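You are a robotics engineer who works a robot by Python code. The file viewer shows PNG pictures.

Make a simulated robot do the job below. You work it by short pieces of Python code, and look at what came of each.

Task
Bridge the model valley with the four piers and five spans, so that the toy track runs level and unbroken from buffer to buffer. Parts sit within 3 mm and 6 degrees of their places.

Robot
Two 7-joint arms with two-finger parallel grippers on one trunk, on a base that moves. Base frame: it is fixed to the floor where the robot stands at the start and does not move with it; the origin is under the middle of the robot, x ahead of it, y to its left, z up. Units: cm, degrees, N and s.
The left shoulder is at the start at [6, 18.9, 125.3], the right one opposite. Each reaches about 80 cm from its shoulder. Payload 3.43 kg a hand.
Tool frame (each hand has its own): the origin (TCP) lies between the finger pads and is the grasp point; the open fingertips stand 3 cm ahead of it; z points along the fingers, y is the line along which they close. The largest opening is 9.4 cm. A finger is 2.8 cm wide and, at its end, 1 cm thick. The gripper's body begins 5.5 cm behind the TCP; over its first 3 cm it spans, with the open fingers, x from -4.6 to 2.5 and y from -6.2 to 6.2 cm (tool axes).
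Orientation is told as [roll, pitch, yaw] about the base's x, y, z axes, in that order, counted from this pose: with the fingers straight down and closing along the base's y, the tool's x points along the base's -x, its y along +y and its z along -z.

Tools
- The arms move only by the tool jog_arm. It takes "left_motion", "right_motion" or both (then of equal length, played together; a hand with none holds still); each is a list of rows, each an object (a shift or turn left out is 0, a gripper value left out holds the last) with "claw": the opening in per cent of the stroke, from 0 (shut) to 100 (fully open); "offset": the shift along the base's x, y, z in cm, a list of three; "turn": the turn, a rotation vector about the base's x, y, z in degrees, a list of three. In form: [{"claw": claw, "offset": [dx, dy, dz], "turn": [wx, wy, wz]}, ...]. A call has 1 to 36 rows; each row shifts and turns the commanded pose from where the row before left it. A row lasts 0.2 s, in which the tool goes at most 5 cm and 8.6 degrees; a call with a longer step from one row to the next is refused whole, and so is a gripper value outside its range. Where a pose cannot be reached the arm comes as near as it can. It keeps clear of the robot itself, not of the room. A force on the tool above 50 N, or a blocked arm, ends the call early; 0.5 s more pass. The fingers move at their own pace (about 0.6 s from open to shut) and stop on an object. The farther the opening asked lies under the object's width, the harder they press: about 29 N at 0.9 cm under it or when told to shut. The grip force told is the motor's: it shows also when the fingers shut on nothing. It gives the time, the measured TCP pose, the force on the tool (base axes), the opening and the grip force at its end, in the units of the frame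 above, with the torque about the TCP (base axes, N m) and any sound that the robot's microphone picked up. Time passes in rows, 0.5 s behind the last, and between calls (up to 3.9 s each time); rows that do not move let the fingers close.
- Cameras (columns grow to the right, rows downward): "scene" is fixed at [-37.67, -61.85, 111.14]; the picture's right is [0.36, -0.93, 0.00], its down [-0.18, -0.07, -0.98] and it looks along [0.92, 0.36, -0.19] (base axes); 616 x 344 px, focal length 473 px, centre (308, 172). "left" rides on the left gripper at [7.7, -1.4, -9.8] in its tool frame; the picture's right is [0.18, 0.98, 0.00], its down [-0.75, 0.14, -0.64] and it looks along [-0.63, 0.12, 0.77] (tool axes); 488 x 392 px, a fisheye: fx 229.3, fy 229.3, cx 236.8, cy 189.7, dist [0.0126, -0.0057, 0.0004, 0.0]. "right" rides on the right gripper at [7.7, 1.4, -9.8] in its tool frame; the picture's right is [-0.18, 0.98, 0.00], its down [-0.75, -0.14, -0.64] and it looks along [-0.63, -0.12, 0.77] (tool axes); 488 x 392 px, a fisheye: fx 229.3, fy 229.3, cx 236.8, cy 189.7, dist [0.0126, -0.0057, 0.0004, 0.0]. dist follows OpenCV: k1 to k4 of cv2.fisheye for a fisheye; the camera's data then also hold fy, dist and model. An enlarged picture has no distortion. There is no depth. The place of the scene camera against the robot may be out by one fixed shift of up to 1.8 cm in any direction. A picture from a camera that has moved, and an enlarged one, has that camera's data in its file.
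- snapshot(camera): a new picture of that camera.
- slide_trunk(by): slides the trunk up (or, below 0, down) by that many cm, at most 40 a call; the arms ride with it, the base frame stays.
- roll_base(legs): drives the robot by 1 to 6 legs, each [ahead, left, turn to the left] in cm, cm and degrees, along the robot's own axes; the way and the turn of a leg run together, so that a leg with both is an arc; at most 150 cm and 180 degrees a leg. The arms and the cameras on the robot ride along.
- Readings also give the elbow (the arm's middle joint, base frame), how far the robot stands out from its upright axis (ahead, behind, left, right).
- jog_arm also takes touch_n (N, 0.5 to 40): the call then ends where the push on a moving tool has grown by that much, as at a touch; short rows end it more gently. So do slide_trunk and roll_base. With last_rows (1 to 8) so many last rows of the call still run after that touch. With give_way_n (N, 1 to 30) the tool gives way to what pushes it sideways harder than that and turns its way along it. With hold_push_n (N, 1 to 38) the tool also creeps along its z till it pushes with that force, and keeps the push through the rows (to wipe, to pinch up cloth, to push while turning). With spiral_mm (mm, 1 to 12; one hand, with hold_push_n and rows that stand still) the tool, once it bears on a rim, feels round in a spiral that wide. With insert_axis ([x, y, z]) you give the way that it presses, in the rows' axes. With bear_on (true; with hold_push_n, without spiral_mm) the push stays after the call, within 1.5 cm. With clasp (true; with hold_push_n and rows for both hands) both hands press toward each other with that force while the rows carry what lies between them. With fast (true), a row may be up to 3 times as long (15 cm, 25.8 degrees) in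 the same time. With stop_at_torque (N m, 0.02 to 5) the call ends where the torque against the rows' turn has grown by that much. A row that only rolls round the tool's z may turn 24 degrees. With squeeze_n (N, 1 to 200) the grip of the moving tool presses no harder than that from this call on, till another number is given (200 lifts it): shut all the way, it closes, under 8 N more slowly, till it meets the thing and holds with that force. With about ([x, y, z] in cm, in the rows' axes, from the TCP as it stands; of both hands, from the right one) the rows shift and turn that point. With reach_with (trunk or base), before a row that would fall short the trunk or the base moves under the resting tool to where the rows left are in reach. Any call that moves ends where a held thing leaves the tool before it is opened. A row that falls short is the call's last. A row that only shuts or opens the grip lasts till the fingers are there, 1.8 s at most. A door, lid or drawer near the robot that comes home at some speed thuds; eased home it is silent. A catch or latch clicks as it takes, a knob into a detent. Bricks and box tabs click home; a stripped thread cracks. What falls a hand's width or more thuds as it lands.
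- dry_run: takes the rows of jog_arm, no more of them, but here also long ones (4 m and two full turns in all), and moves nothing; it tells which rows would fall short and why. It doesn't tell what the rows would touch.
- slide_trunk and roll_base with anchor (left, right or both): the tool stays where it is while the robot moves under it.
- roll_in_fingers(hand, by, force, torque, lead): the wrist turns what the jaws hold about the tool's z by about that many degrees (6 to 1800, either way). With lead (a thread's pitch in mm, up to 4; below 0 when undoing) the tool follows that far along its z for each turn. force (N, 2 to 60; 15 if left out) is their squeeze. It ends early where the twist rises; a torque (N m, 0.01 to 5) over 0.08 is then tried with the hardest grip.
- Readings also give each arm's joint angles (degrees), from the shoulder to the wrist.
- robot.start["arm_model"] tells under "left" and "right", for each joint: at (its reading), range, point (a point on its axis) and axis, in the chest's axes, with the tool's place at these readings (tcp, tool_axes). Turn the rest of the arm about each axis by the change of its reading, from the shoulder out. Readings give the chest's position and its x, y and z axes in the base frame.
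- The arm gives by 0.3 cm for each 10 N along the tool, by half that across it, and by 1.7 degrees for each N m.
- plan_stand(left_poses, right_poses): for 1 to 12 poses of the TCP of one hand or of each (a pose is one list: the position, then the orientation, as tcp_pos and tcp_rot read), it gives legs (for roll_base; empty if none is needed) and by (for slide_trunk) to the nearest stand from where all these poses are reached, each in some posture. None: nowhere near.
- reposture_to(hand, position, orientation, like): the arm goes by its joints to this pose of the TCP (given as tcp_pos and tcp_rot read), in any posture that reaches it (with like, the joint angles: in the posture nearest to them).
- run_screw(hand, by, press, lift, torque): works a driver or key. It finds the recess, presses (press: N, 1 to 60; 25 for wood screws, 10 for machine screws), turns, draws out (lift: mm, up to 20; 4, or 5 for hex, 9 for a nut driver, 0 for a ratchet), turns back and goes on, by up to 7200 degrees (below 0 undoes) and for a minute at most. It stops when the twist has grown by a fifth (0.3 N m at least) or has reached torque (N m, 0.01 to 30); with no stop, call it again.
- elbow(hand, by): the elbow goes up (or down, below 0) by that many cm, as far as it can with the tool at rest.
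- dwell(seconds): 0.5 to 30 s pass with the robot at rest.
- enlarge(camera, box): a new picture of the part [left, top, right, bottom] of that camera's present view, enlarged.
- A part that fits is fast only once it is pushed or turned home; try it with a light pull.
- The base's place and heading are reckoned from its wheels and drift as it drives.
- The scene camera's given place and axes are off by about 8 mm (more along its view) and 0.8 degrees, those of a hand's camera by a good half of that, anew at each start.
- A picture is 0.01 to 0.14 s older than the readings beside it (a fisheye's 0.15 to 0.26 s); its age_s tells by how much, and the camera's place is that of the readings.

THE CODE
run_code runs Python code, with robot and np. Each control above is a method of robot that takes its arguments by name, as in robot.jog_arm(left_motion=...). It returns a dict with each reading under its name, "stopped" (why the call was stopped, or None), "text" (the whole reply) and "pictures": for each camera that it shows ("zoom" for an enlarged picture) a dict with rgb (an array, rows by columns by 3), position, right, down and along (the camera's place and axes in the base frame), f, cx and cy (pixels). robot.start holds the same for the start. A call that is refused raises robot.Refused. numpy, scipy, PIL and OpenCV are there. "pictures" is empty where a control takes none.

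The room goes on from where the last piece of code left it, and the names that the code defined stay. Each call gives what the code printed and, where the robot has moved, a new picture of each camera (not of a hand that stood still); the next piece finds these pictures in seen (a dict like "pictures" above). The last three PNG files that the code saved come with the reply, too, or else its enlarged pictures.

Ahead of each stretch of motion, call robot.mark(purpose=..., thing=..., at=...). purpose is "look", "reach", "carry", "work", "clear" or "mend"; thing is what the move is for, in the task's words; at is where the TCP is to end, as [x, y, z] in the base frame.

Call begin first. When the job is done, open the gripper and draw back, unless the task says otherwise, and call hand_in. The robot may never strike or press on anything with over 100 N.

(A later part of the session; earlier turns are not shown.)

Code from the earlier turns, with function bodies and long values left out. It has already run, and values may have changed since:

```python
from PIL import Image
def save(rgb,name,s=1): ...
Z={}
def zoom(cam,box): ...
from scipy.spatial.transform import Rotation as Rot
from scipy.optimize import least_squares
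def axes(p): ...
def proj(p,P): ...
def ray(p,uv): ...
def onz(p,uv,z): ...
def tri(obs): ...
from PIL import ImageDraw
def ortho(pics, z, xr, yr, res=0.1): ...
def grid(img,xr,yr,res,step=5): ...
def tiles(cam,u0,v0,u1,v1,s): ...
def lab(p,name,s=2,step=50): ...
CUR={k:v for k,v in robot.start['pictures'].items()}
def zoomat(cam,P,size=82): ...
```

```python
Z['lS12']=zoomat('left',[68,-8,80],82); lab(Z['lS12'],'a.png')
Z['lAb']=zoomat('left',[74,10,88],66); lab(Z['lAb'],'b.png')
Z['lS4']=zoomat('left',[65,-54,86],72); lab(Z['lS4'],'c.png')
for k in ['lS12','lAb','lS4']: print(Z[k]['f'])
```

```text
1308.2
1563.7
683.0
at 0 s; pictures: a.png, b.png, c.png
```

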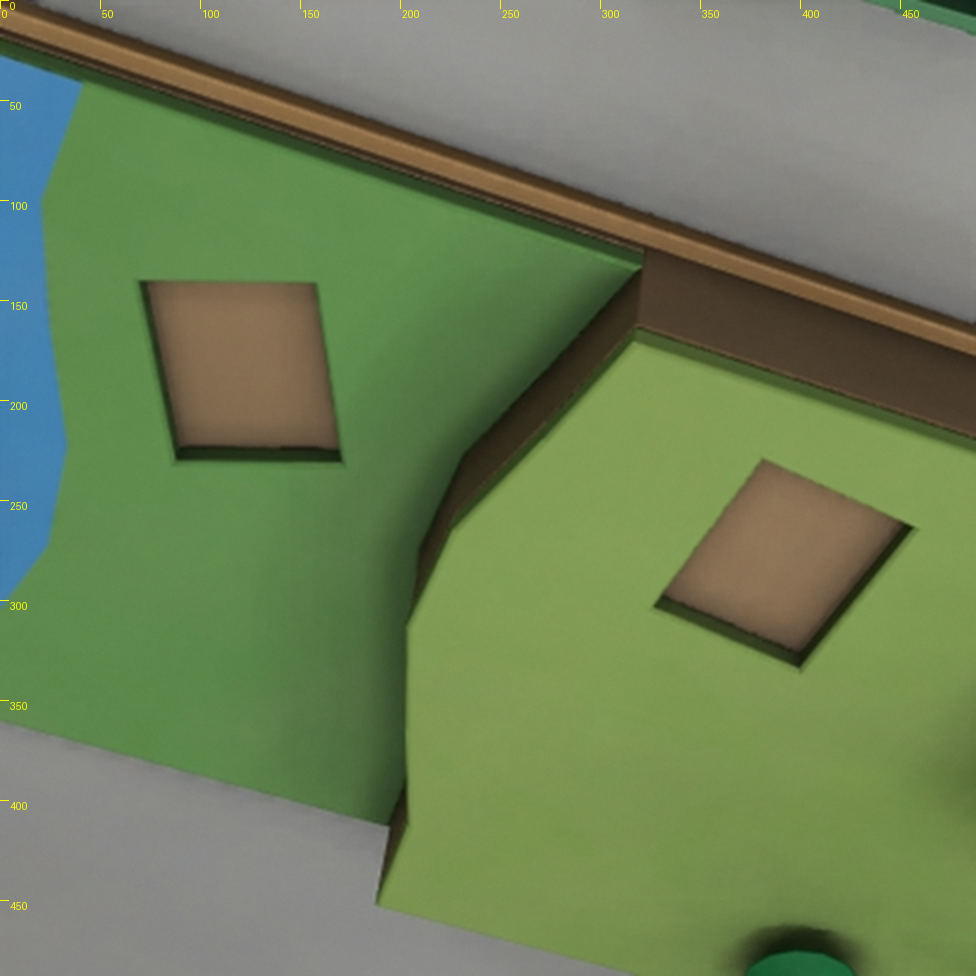

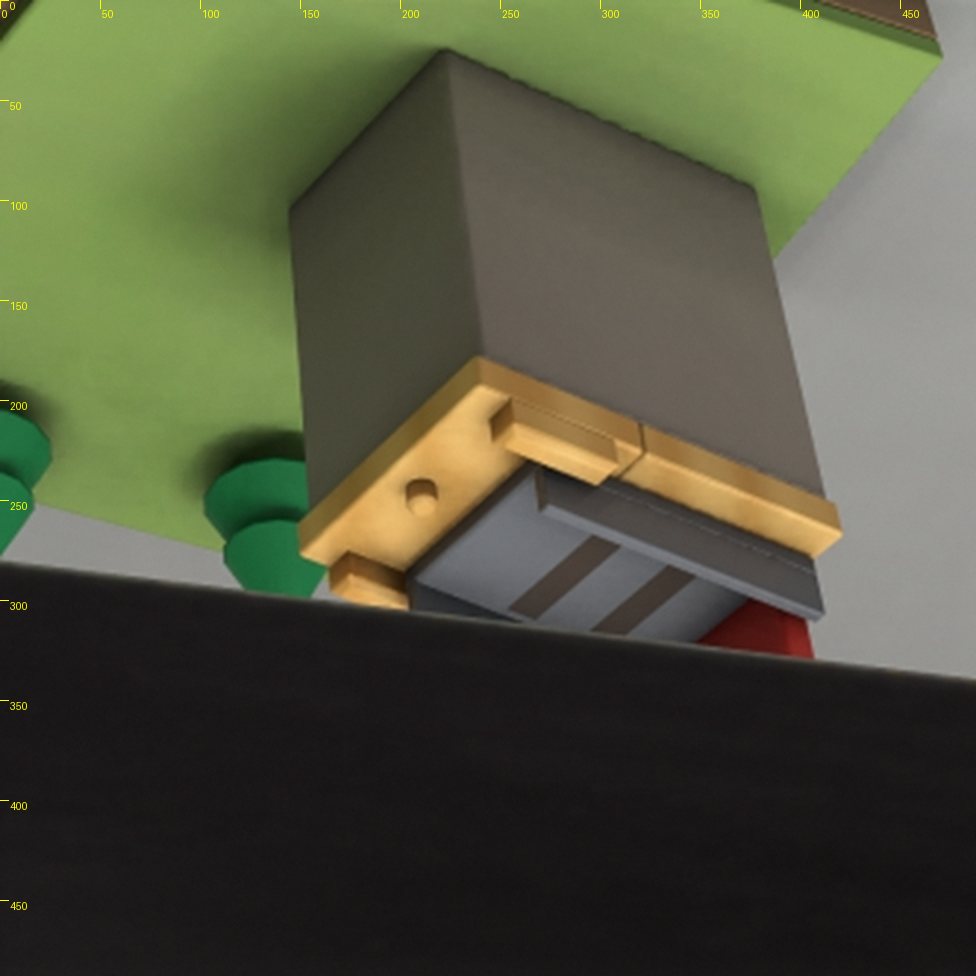

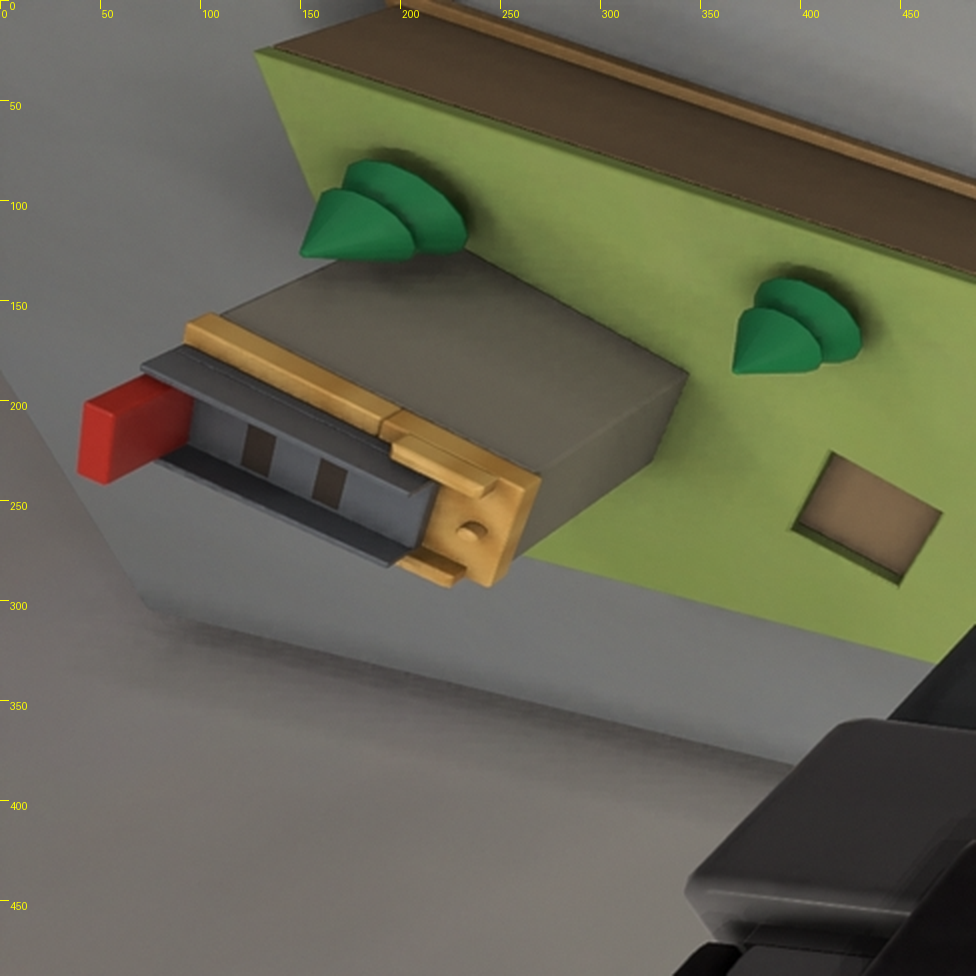

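```python
Z['lG']=zoomat('left',[47,-4,77],96); lab(Z['lG'],'a.png')
Z['lA']=zoomat('left',[53,13,82],60); lab(Z['lA'],'b.png')
Z['rC2']=zoomat('right',[42,-44,77],72); lab(Z['rC2'],'c.png')
```

```text
at 0 s; pictures: a.png, b.png, c.png
```

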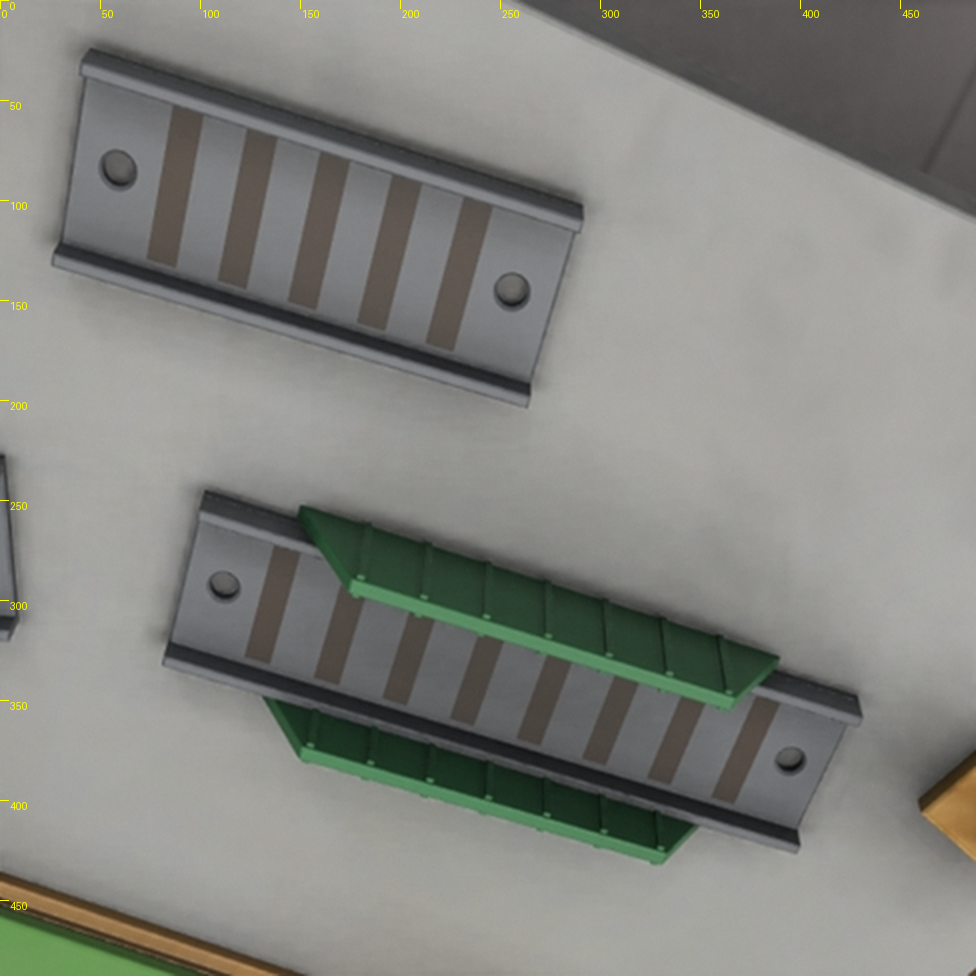

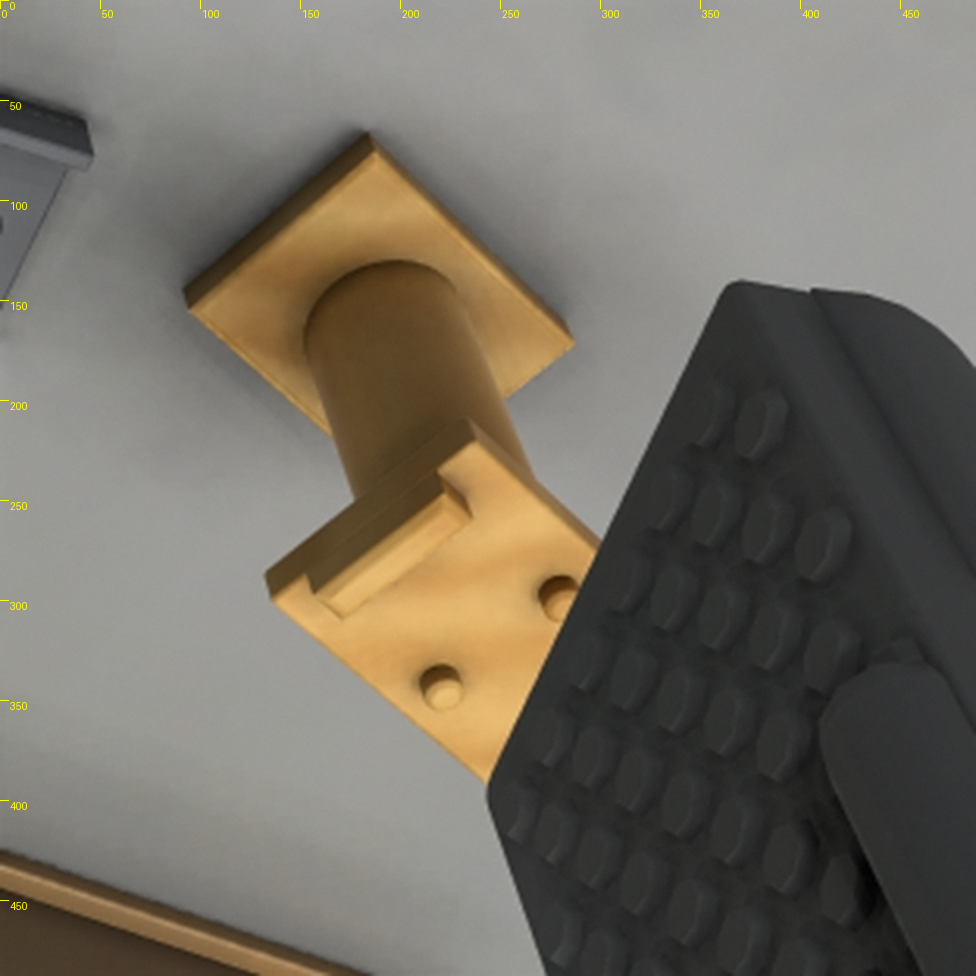

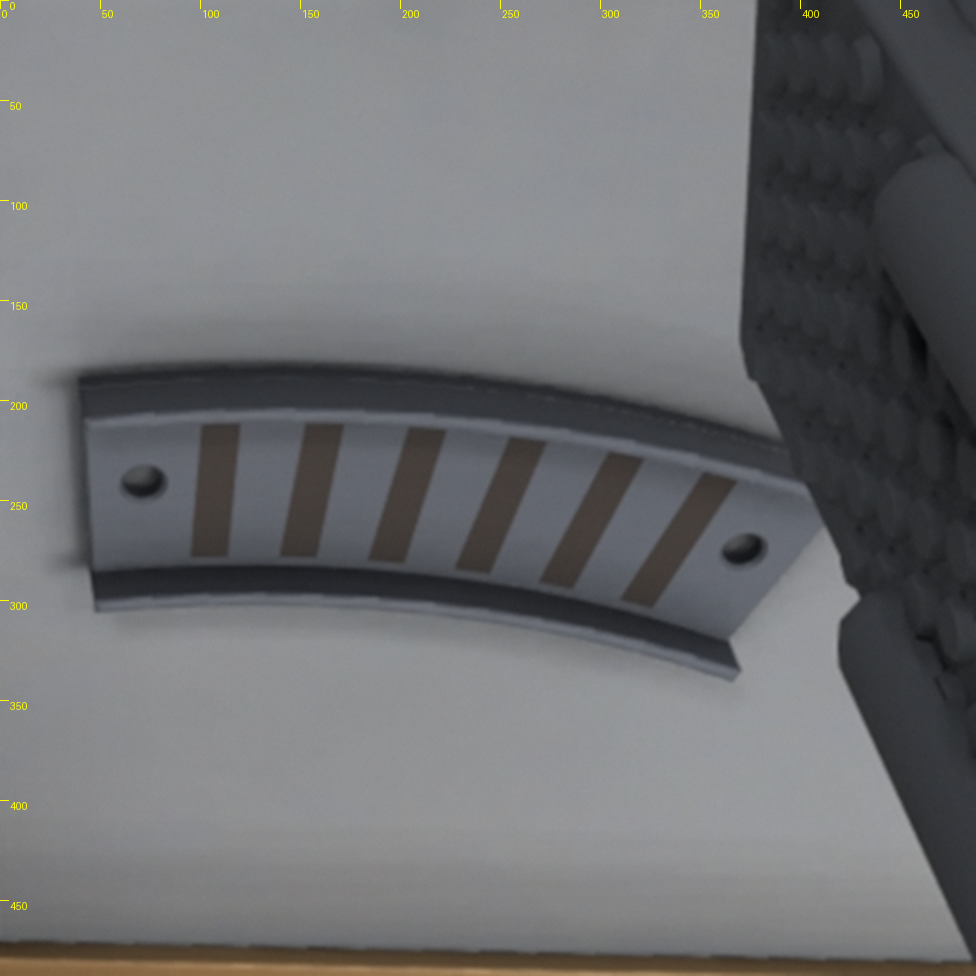

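```python
for k in Z:
    Z[k]['cam']='left' if k[0]=='l' else ('right' if k[0]=='r' else 'scene')
def Rz(a):
    a=np.radians(a); c,s=np.cos(a),np.sin(a); return np.array([[c,-s,0],[s,c,0],[0,0,1.]])
def corr(p,P):
    c=p['cam']; A=axes(p); U,_,Vt=np.linalg.svd(A); A=U@Vt
    dt=np.array([P[c+'.t%d'%i] for i in range(3)]); dr=np.radians([P[c+'.r%d'%i] for i in range(3)])
    A2=Rot.from_rotvec(dr).as_matrix().T@A
    q=dict(p); q['position']=p['position']+dt@A; q['right'],q['down'],q['along']=A2
    return q
P0={}; PR={}
for c,(st,sr) in dict(left=(0.3,0.35),right=(0.3,0.35),scene=(1.2,0.6)).items():
    for i in range(3):
        P0[c+'.t%d'%i]=0.;PR[c+'.t%d'%i]=(0,st);P0[c+'.r%d'%i]=0.;PR[c+'.r%d'%i]=(0,sr)
P0.update({'T':76.,'cl':3.5,'cw':2.,'ct':.8,'bl':2.6,'bw':2.,'bt':.8,'sl':2.7,'sw':2.1,'top':92.})
for n,v in dict(A=(53,13,50,11),B=(39.5,-25,57,15),C=(34,-57,0,13),D=(33,-64.5,20,10),S1=(69,-1,-19,82),S2=(68,-15,7,78),S3=(69,-33,7,80),S4=(66,-49,-33,82),AL=(73,10,-19,0),AR=(61,-55,-33,0)).items():
    for k,x in zip(['x','y','a','h'],v): P0[n+'.'+k]=float(x)
    PR[n+'.h']=(v[3],50)
obs=[]
def O(pic,obj,kind,lst):
    for uv,s in lst: obs.append((pic,obj,kind,np.array(uv)/2,s))
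mm,mp,pp,pm=(-1,-1),(-1,1),(1,1),(1,-1)
O('lB','B','cap',[((291,403),mp),((641,648),pp),((562,817),pm),((225,596),mm)])
O('lB','B','base',[((585,305),mp),((825,487),pp),((751,639),pm)])
O('s5','B','cap',[((451,73),pp),((609,129),mp),((746,101),mm)]);O('s5','B','base',[((459,574),pp),((601,648),mp),((741,604),mm)]);O('s5','B','bot',[((601,678),mp)]);O('s5','B','capb',[((609,160),mp)])
O('rCD','C','cap',[((606,453),mm),((879,421),mp),((927,749),pp),((678,774),pm)]);O('rCD','C','base',[((642,96),mm),((882,66),mp),((917,338),pp)])
O('s6','C','cap',[((275,112),mp),((446,136),mm),((478,58),pm)]);O('s6','C','base',[((246,524),mp),((421,556),mm),((451,465),pm)]);O('s6','C','bot',[((420,586),mm)])
O('lCD','C','base',[((433,687),mm),((513,708),mp),((566,821),pp)]);O('lCD','C','cap',[((173,647),mm),((368,835),pp)])
O('rCD','D','cap',[((24,394),mm),((241,297),mp),((453,594),pp),((250,674),pm)]);O('rCD','D','base',[((127,149),mm),((329,53),mp),((498,303),pp)])
O('s6','D','cap',[((682,321),mp),((866,323),mm),((609,213),pp)]);O('s6','D','base',[((646,632),mp),((834,641),mm),((582,520),pp)]);O('s6','D','bot',[((646,663),mp)])
O('lA','A','cap',[((272,599),mm),((479,441),mp)]);O('lA','A','base',[((189,309),mm),((376,150),mp),((574,345),pp)])
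O('s4','A','cap',[((316,124),pp),((417,178),mp),((599,155),mm)]);O('s4','A','base',[((339,543),pp),((432,605),mp),((620,572),mm)]);O('s4','A','bot',[((433,639),mp)])
O('lS12','S1','s',[((762,459),mm),((917,527),mp),((800,669),pp),((653,606),pm)]);O('s3','S1','s',[((24,233),mp),((149,205),pp),((228,224),pm),((106,251),mm)])
O('lS12','S2','s',[((138,280),mm),((317,283),mp),((344,463),pp),((175,462),pm)]);O('s3','S2','s',[((578,345),pm),((536,393),mm)])
O('s3','S3','s',[((1014,330),pp),((1152,340),pm),((1140,387),mm),((995,378),mp)])
O('lS4','S4','s',[((832,451),mm),((943,513),mp),((899,587),pp),((790,528),pm)]);O('s2','S4','s',[((283,396),pp),((424,440),pm),((248,477),mm)])
O('lAb','AL','ab',[((482,388),mm),((299,552),pm),((642,455),mp)]);O('s1','AL','ab',[((520,254),mm),((722,223),pm),((420,236),mp)])
O('lS4','AR','ab',[((524,490),mp),((489,587),pp),((380,434),mm)]);O('s2','AR','ab',[((434,160),mp),((590,196),mm)])
def pt(P,o,kind,s):
    l,w,z={'cap':(P['cl'],P['cw'],P['T']+P[o+'.h']),'capb':(P['cl'],P['cw'],P['T']+P[o+'.h']-P['ct']),'base':(P['bl'],P['bw'],P['T']+P['bt']),'bot':(P['bl'],P['bw'],P['T']),'s':(P['sl'],P['sw'],P[o+'.h']),'ab':(P['cl'],P['cw'],P['top'])}[kind]
    return Rz(P[o+'.a'])@np.array([s[0]*l,s[1]*w,z])+[P[o+'.x'],P[o+'.y'],0]
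keys=list(P0)
def f(x):
    P=dict(zip(keys,x)); C={k:corr(Z[k],P) for k in set(o[0] for o in obs)}
    r=[(proj(C[pic],pt(P,o,kind,s))-uv)/1.0 for pic,o,kind,uv,s in obs]
    return np.concatenate(r+[[(P[k]-m)/s for k,(m,s) in PR.items()]])
sol=least_squares(f,[P0[k] for k in keys],loss='soft_l1')
P=dict(zip(keys,sol.x)); sd=np.sqrt(np.diag(np.linalg.inv(sol.jac.T@sol.jac)))
print(' '.join('%s=%.2f(%.2f)'%(k,P[k],s) for k,s in zip(keys,sd)))
r=sol.fun[:2*len(obs)].reshape(-1,2); print('rms',np.sqrt((r**2).mean()))
for o,e in zip(obs,r):
    if np.hypot(*e)>2: print(o,e)
```

```text
left.t0=-0.05(0.28) left.r0=-0.04(0.10) left.t1=-0.06(0.26) left.r1=-0.71(0.21) left.t2=0.34(0.36) left.r2=-0.21(0.23) right.t0=-0.00(0.28) right.r0=0.08(0.17) right.t1=0.07(0.25) right.r1=-0.06(0.21) right.t2=-0.24(0.34) right.r2=-0.12(0.23) scene.t0=-0.62(0.44) scene.r0=-0.20(0.10) scene.t1=-0.31(0.38) scene.r1=-0.67(0.29) scene.t2=-0.56(0.58) scene.r2=-0.39(0.08) T=76.80(0.53) cl=2.94(0.03) cw=1.86(0.02) ct=0.69(0.05) bl=2.66(0.03) bw=1.97(0.02) bt=0.70(0.03) sl=2.71(0.03) sw=2.06(0.02) top=89.98(0.44) A.x=52.55(0.49) A.y=11.59(0.47) A.a=58.29(0.40) A.h=9.58(0.09) B.x=39.40(0.36) B.y=-25.63(0.24) B.a=61.73(0.38) B.h=12.40(0.12) C.x=33.97(0.36) C.y=-56.83(0.33) C.a=-3.10(0.34) C.h=10.98(0.11) D.x=32.67(0.37) D.y=-64.62(0.38) D.a=15.59(0.36) D.h=8.20(0.09) S1.x=68.70(0.58) S1.y=-2.08(0.42) S1.a=-20.06(0.52) S1.h=80.96(0.51) S2.x=67.50(0.56) S2.y=-15.35(0.35) S2.a=9.82(0.53) S2.h=78.20(0.53) S3.x=68.74(1.75) S3.y=-33.48(0.54) S3.a=10.25(0.70) S3.h=80.10(0.71) S4.x=67.16(0.57) S4.y=-48.53(0.35) S4.a=-35.26(0.60) S4.h=82.32(0.50) AL.x=72.74(0.62) AL.y=8.64(0.50) AL.a=-20.80(0.59) AL.h=0.00(50.00) AR.x=62.32(0.54) AR.y=-55.45(0.37) AR.a=-34.64(0.69) AR.h=0.00(50.00)
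rms 0.8195967109211371
('lCD', 'C', 'base', array([283. , 410.5]), (1, 1)) [-2.87  0.53]
('s6', 'D', 'cap', array([341. , 160.5]), (-1, 1)) [ 0.74 -2.81]
('s3', 'S1', 's', array([114., 112.]), (1, -1)) [ 2.87 -0.14]
('lS4', 'AR', 'ab', array([190., 217.]), (-1, -1)) [ 1.61 -6.68]
at 0 s; pictures: none, as the robot has not moved
```

```python
def big(cam,name,s=2):
    p=CUR[cam]; lab(p,name,s)
big('left','a.png'); big('right','b.png')
Z['s7']=zoom('scene',[0,170,310,344]); lab(Z['s7'],'c.png')
Lp=[[52.5,11.6,88.5,0,0,58],[68.7,-2,92,0,0,-20],[68.7,-2,100,0,0,-20],[39.4,-25.6,91,0,0,61],[67.5,-15.4,92,0,0,10],[67.5,-15.4,100,0,0,10],[41,-9,80,0,0,-95],[71,3,93,0,0,-110],[71,3,100,0,0,-110],[51,-2,80,0,0,-97],[68,-24,93,0,0,-80],[68,-24,100,0,0,-80]]
Rp=[[34,-57,90,0,0,-3],[68.7,-33.5,92,0,0,10],[68.7,-33.5,100,0,0,10],[32.7,-64.6,87,0,0,15],[67,-48.5,100,0,0,-35],[43,-68,80,0,0,-20],[65,-52,93,0,0,55],[49,-24,80,0,0,75],[69,-41,100,0,0,77],[42,-44,80,0,0,75],[67,-9,93,0,0,85],[67,-9,100,0,0,85]]
r=robot.plan_stand(left_poses=Lp,right_poses=Rp); print(r['text'])
```

```text
legs: None
by: None
at 0 s; pictures: scene, a.png, b.png, c.png
```

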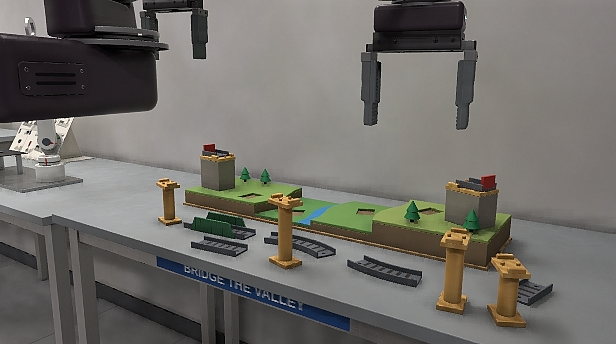

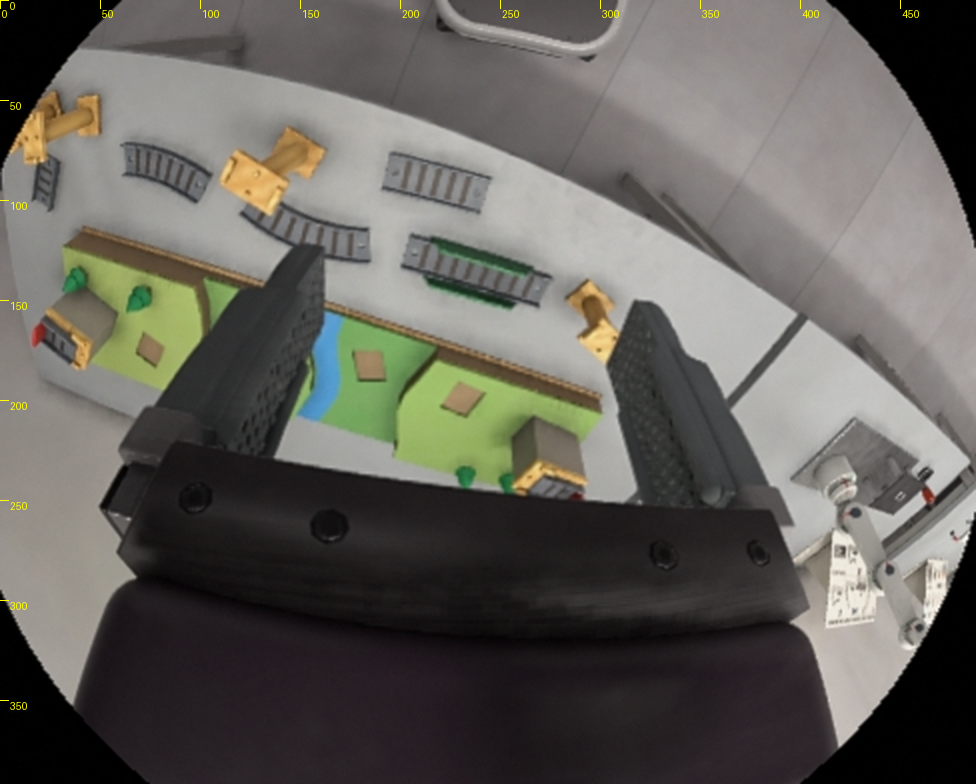

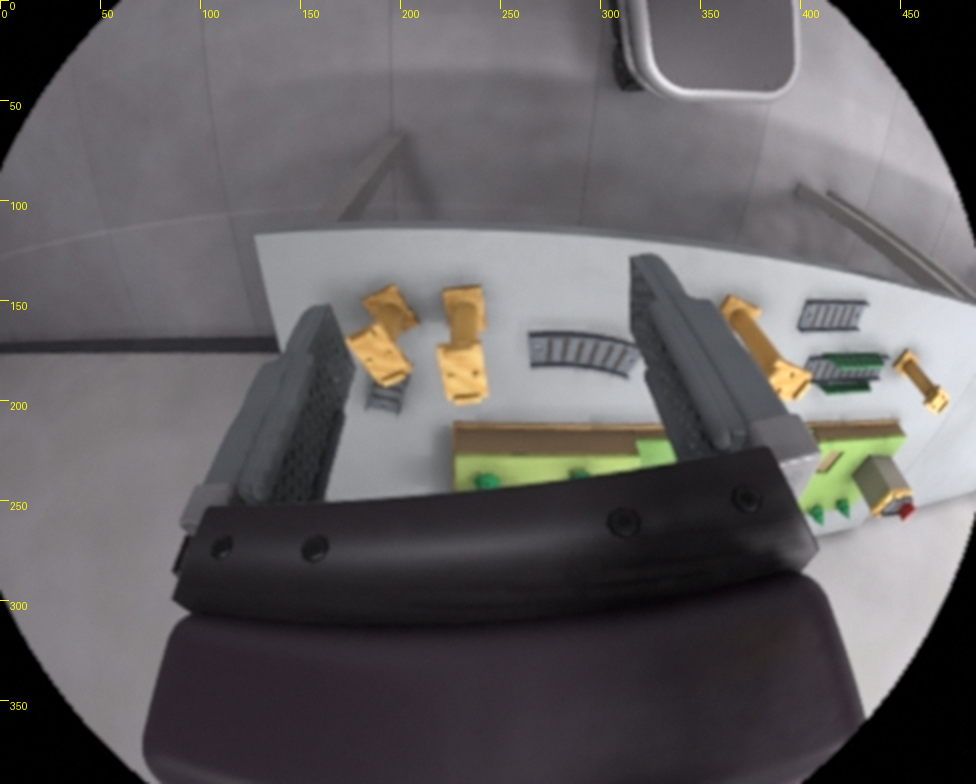

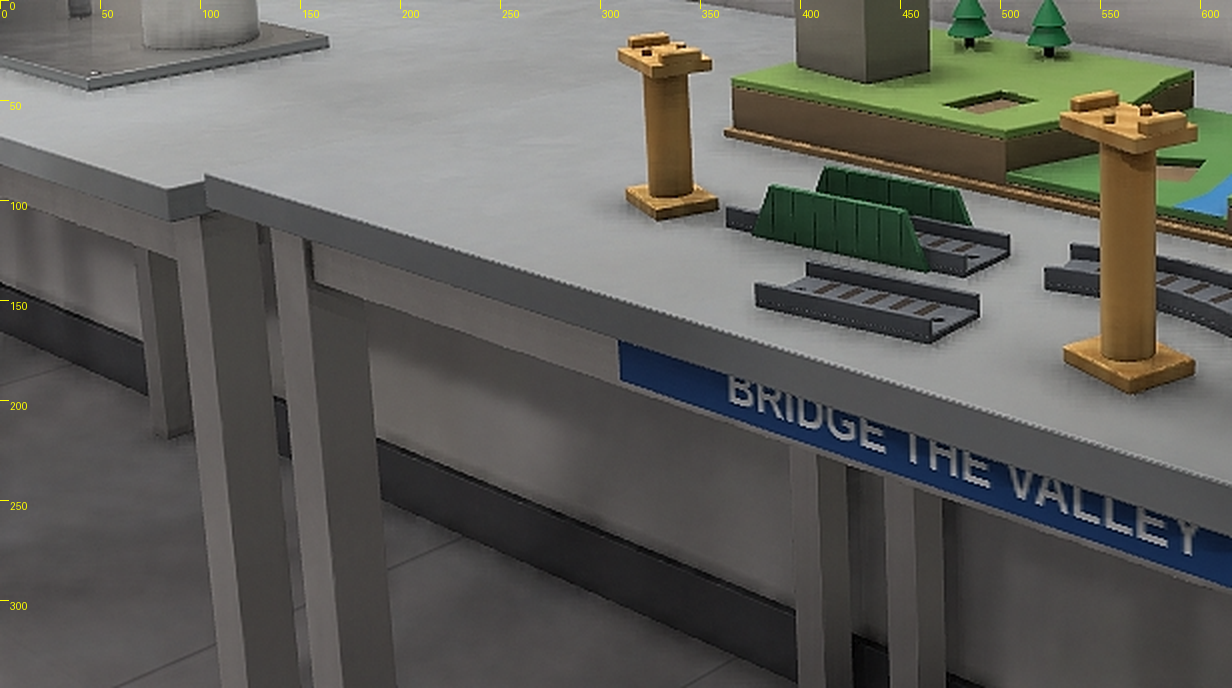

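```python
def ps(L=None,R=None):
    kw={}
    if L: kw['left_poses']=L
    if R: kw['right_poses']=R
    r=robot.plan_stand(**kw); return r['legs'],r['by']
print('L all',ps(Lp)); print('R all',ps(None,Rp))
print('L piers',ps(Lp[:6])); print('R piers',ps(None,Rp[:5]))
print('both piers',ps(Lp[:6],Rp[:5]))
print('both places',ps([Lp[i] for i in (1,4,7,10)],[Rp[i] for i in (1,4,6,8)]))
for x in (75,80,85,90): print(x,ps([[x,0,93,0,0,0]]))
# base rim
print(tri([(CUR['left'],(295,27)),(CUR['right'],(394,44))]), tri([(CUR['left'],(222,10)),(CUR['right'],(327,45))]))
print(onz(CUR['right'],np.array([[199,67],[399,92]]),0), onz(CUR['left'],np.array([[120,21],[312,87]]),0))
```

```text
L all ([[15.0, -22.5, 0.0], [0.0, 0.0, -15.0]], 0.0)
R all ([[22.5, -7.5, 0.0], [0.0, 0.0, 15.0]], -10.0)
L piers ([[15.0, -15.0, 0.0], [0.0, 0.0, -15.0]], 0.0)
R piers ([[22.5, -7.5, 0.0]], 0.0)
both piers ([[22.5, -7.5, 0.0], [0.0, 0.0, -15.0]], 0.0)
both places ([[30.0, -15.0, 0.0]], 0.0)
75 ([[30.0, 0.0, 0.0]], 0.0)
80 ([[30.0, -7.5, 0.0]], 0.0)
85 ([[37.5, 0.0, 0.0]], 0.0)
90 ([[37.5, -15.0, 0.0]], -10.0)
(array([19.11, 16.05, 24.61]), array([0.8, 0.8])) (array([ 19.56, -15.4 ,  21.56]), array([0.49, 0.49]))
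[[ 24.81 -73.33   0.  ]
 [ 49.98  39.98   0.  ]] [[ 26.39 -71.52   0.  ]
 [ 48.6   40.1   -0.  ]]
at 0 s; pictures: scene
```

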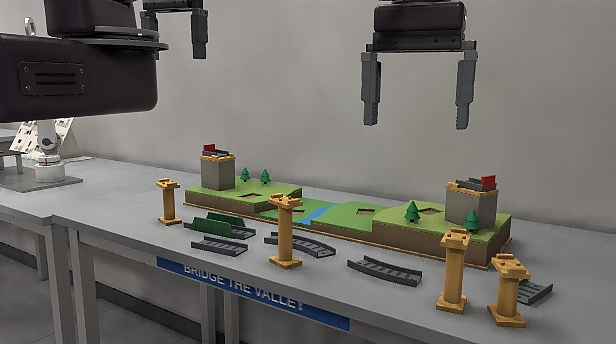

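```python
for x in (10,5,0,-3,-5,-10):
    print(x,[np.round(proj(CUR['right'],[x,y,z])) for y in (-8,8) for z in (25,70,78)])
AM=robot.start['arm_model']
def fk(h,q):
    m=AM[h]; R=np.eye(3); t=np.zeros(3); pts=[]
    for i in range(7):
        a=np.array(m['axis'][i]); a=a/np.linalg.norm(a); p=np.array(m['point'][i])
        pts.append(R@p+t)
        Ri=Rot.from_rotvec(a*np.radians(q[i]-m['at'][i])).as_matrix()
        t=t+R@(p-Ri@p); R=R@Ri
    return R@np.array(m['tcp'])+t, R@np.array(m['tool_axes']).T, np.array(pts)
RD=np.diag([-1.,1,-1])
def toolR(rpy): return Rot.from_euler('xyz',rpy,degrees=True).as_matrix()@RD
def ik(h,pos,yaw,stand,chz=125.34,q0=None):
    Rs=Rz(stand[2]); p=Rs.T@(np.array(pos,float)-[stand[0],stand[1],chz]); Rt=Rs.T@toolR([0,0,yaw])
    m=AM[h]; lo,hi=np.array(m['range']).T
    sh=np.array(m['point'][1]); b=np.degrees(np.arctan2(p[1]-sh[1],p[0]-sh[0]))
    q=np.array(m['at']); ry=((yaw-stand[2]+180)%360)-180
    q[0]=b if h=='left' else -b; q[6]=((ry-b+180)%360)-180 if h=='left' else -(((ry-b+180)%360)-180)
    q=np.clip(q,lo+1,hi-1); mid=(lo+hi)/2
    def f(q):
        t,R,_=fk(h,q); return np.concatenate([t-p,10*Rot.from_matrix(R@Rt.T).as_rotvec(),0.02*(q-mid)/(hi-lo)])
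    s=least_squares(f,q,bounds=(lo,hi)); return s.x,np.linalg.norm(s.fun[:6])
for stand in [(22,-14,-12),(25,-14,-12)]:
    print(stand)
    for h,L in (('left',Lp),('right',Rp)):
        for p in L:
            q,e=ik(h,p[:3],p[5],stand); print(h,p,np.round(q),round(e,2))
```

```text
10 [array([345.,  22.]), array([421.,  31.]), array([443.,  36.]), array([379.,  24.]), array([460.,  40.]), array([482.,  47.])]
5 [array([344.,  10.]), array([420.,  11.]), array([444.,  14.]), array([378.,  13.]), array([460.,  23.]), array([483.,  28.])]
0 [array([343.,  -1.]), array([419.,  -8.]), array([442.,  -8.]), array([377.,   2.]), array([460.,   6.]), array([483.,  10.])]
-3 [array([342.,  -8.]), array([418., -20.]), array([441., -21.]), array([377.,  -5.]), array([460.,  -5.]), array([482.,  -2.])]
-5 [array([342., -13.]), array([417., -27.]), array([440., -29.]), array([376.,  -9.]), array([459., -12.]), array([482.,  -9.])]
-10 [array([340., -24.]), array([414., -46.]), array([437., -50.]), array([375., -20.]), array([457., -28.]), array([480., -28.])]
(22, -14, -12)
left [52.5, 11.6, 88.5, 0, 0, 58] [ 34.  41.  41. 114.   0. -16.  36.] 0.0
left [68.7, -2, 92, 0, 0, -20] [  4.  43.  31.  91.  -0.  15. -11.] 0.0
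left [68.7, -2, 100, 0, 0, -20] [  4.  30.  29.  97.  -0.  23. -11.] 0.0
left [39.4, -25.6, 91, 0, 0, 61] [-63.  41.  33. 106.  65.  -0.  71.] 0.0
left [67.5, -15.4, 92, 0, 0, 10] [-16.  47.  29.  84.  -0.  20.  38.] 0.0
left [67.5, -15.4, 100, 0, 0, 10] [-16.  35.  28.  90.  -0.  28.  38.] 0.0
left [41, -9, 80, 0, 0, -95] [-41.  61.  48. 106.   0. -34. -42.] 0.0
left [71, 3, 93, 0, 0, -110] [  11.   44.   30.   88.   -0.   19. -109.] 0.0
left [71, 3, 100, 0, 0, -110] [  11.   33.   28.   93.   -0.   26. -109.] 0.0
left [51, -2, 80, 0, 0, -97] [ -4.  59.  44. 102.   0. -25. -81.] 0.0
left [68, -24, 93, 0, 0, -80] [-25.  53.  24.  73.  -0.  30. -43.] 0.0
left [68, -24, 100, 0, 0, -80] [-25.  43.  24.  77.  -0.  36. -43.] 0.0
right [34, -57, 90, 0, 0, -3] [ 55.  39.  39. 111.  -0.  -9. -64.] 0.0
right [68.7, -33.5, 92, 0, 0, 10] [-12.  53.  25.  74.   0.  28. -10.] 0.0
right [68.7, -33.5, 100, 0, 0, 10] [-12.  41.  24.  79.   0.  35. -10.] 0.0
right [32.7, -64.6, 87, 0, 0, 15] [ 62.  53.  27. 101. -43.  -0. -47.] 0.0
right [67, -48.5, 100, 0, 0, -35] [ 7. 43. 24. 77.  0. 36. 16.] 0.0
right [43, -68, 80, 0, 0, -20] [ 49.  68.  28.  71.   0.  13. -41.] 0.0
right [65, -52, 93, 0, 0, 55] [ 12.  52.  25.  74.   0.  29. -79.] 0.0
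right [49, -24, 80, 0, 0, 75] [-33.  59.  39.  93.  -0. -12. -54.] 0.0
right [69, -41, 100, 0, 0, 77] [ -3.  43.  24.  77.   0.  37. -87.] 0.0
right [42, -44, 80, 0, 0, 75] [  18.   59.   43.  101.   -0.  -23. -105.] 0.0
right [67, -9, 93, 0, 0, 85] [-42.  61.  19.  62.   0.  38. -55.] 0.0
right [67, -9, 100, 0, 0, 85] [-42.  51.  20.  66.   0.  44. -55.] 0.0
(25, -14, -12)
left [52.5, 11.6, 88.5, 0, 0, 58] [ 37.  41.  43. 118.   0. -22.  33.] 0.0
left [68.7, -2, 92, 0, 0, -20] [  3.  40.  33.  97.  -1.   9. -10.] 0.0
left [68.7, -2, 100, 0, 0, -20] [  3.  27.  31. 104.  -0.  19. -11.] 0.0
left [39.4, -25.6, 91, 0, 0, 61] [-69.  38.  38. 105.  68.  -0.  74.] 0.0
left [67.5, -15.4, 92, 0, 0, 10] [-18.  44.  31.  90.  -0.  15.  40.] 0.0
left [67.5, -15.4, 100, 0, 0, 10] [-18.  31.  29.  96.  -0.  24.  40.] 0.0
left [41, -9, 80, 0, 0, -95] [-51.  62.  49. 107.   0. -37. -32.] 0.0
left [71, 3, 93, 0, 0, -110] [  11.   41.   32.   94.   -0.   14. -109.] 0.0
left [71, 3, 100, 0, 0, -110] [  11.   29.   30.   99.   -0.   21. -109.] 0.0
left [51, -2, 80, 0, 0, -97] [ -6.  60.  46. 105.   0. -31. -79.] 0.0
left [68, -24, 93, 0, 0, -80] [-28.  49.  27.  79.  -0.  26. -40.] 0.0
left [68, -24, 100, 0, 0, -80] [-28.  39.  26.  83.  -0.  32. -40.] 0.0
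right [34, -57, 90, 0, 0, -3] [ 61.  39.  40. 113.  -0. -11. -70.] 0.0
right [68.7, -33.5, 92, 0, 0, 10] [-12.  49.  28.  81.   0.  23. -10.] 0.0
right [68.7, -33.5, 100, 0, 0, 10] [-12.  37.  27.  87.   0.  30. -10.] 0.0
right [32.7, -64.6, 87, 0, 0, 15] [ 67.  49.  33.  98. -45.  -0. -49.] 0.0
right [67, -48.5, 100, 0, 0, -35] [ 9. 38. 26. 84.  0. 32. 14.] 0.0
right [43, -68, 80, 0, 0, -20] [ 53.  67.  29.  74.   0.  10. -45.] 0.0
right [65, -52, 93, 0, 0, 55] [ 14.  48.  27.  80.   0.  24. -81.] 0.0
right [49, -24, 80, 0, 0, 75] [-35.  59.  41.  97.  -0. -17. -51.] 0.0
right [69, -41, 100, 0, 0, 77] [ -2.  38.  26.  84.   0.  32. -87.] 0.0
right [42, -44, 80, 0, 0, 75] [  23.   60.   45.  103.   -0.  -28. -110.] 0.0
right [67, -9, 93, 0, 0, 85] [-43.  55.  23.  69.   0.  33. -54.] 0.0
right [67, -9, 100, 0, 0, 85] [-43.  45.  22.  73.   0.  39. -54.] 0.0
at 0 s; pictures: none, as the robot has not moved
```

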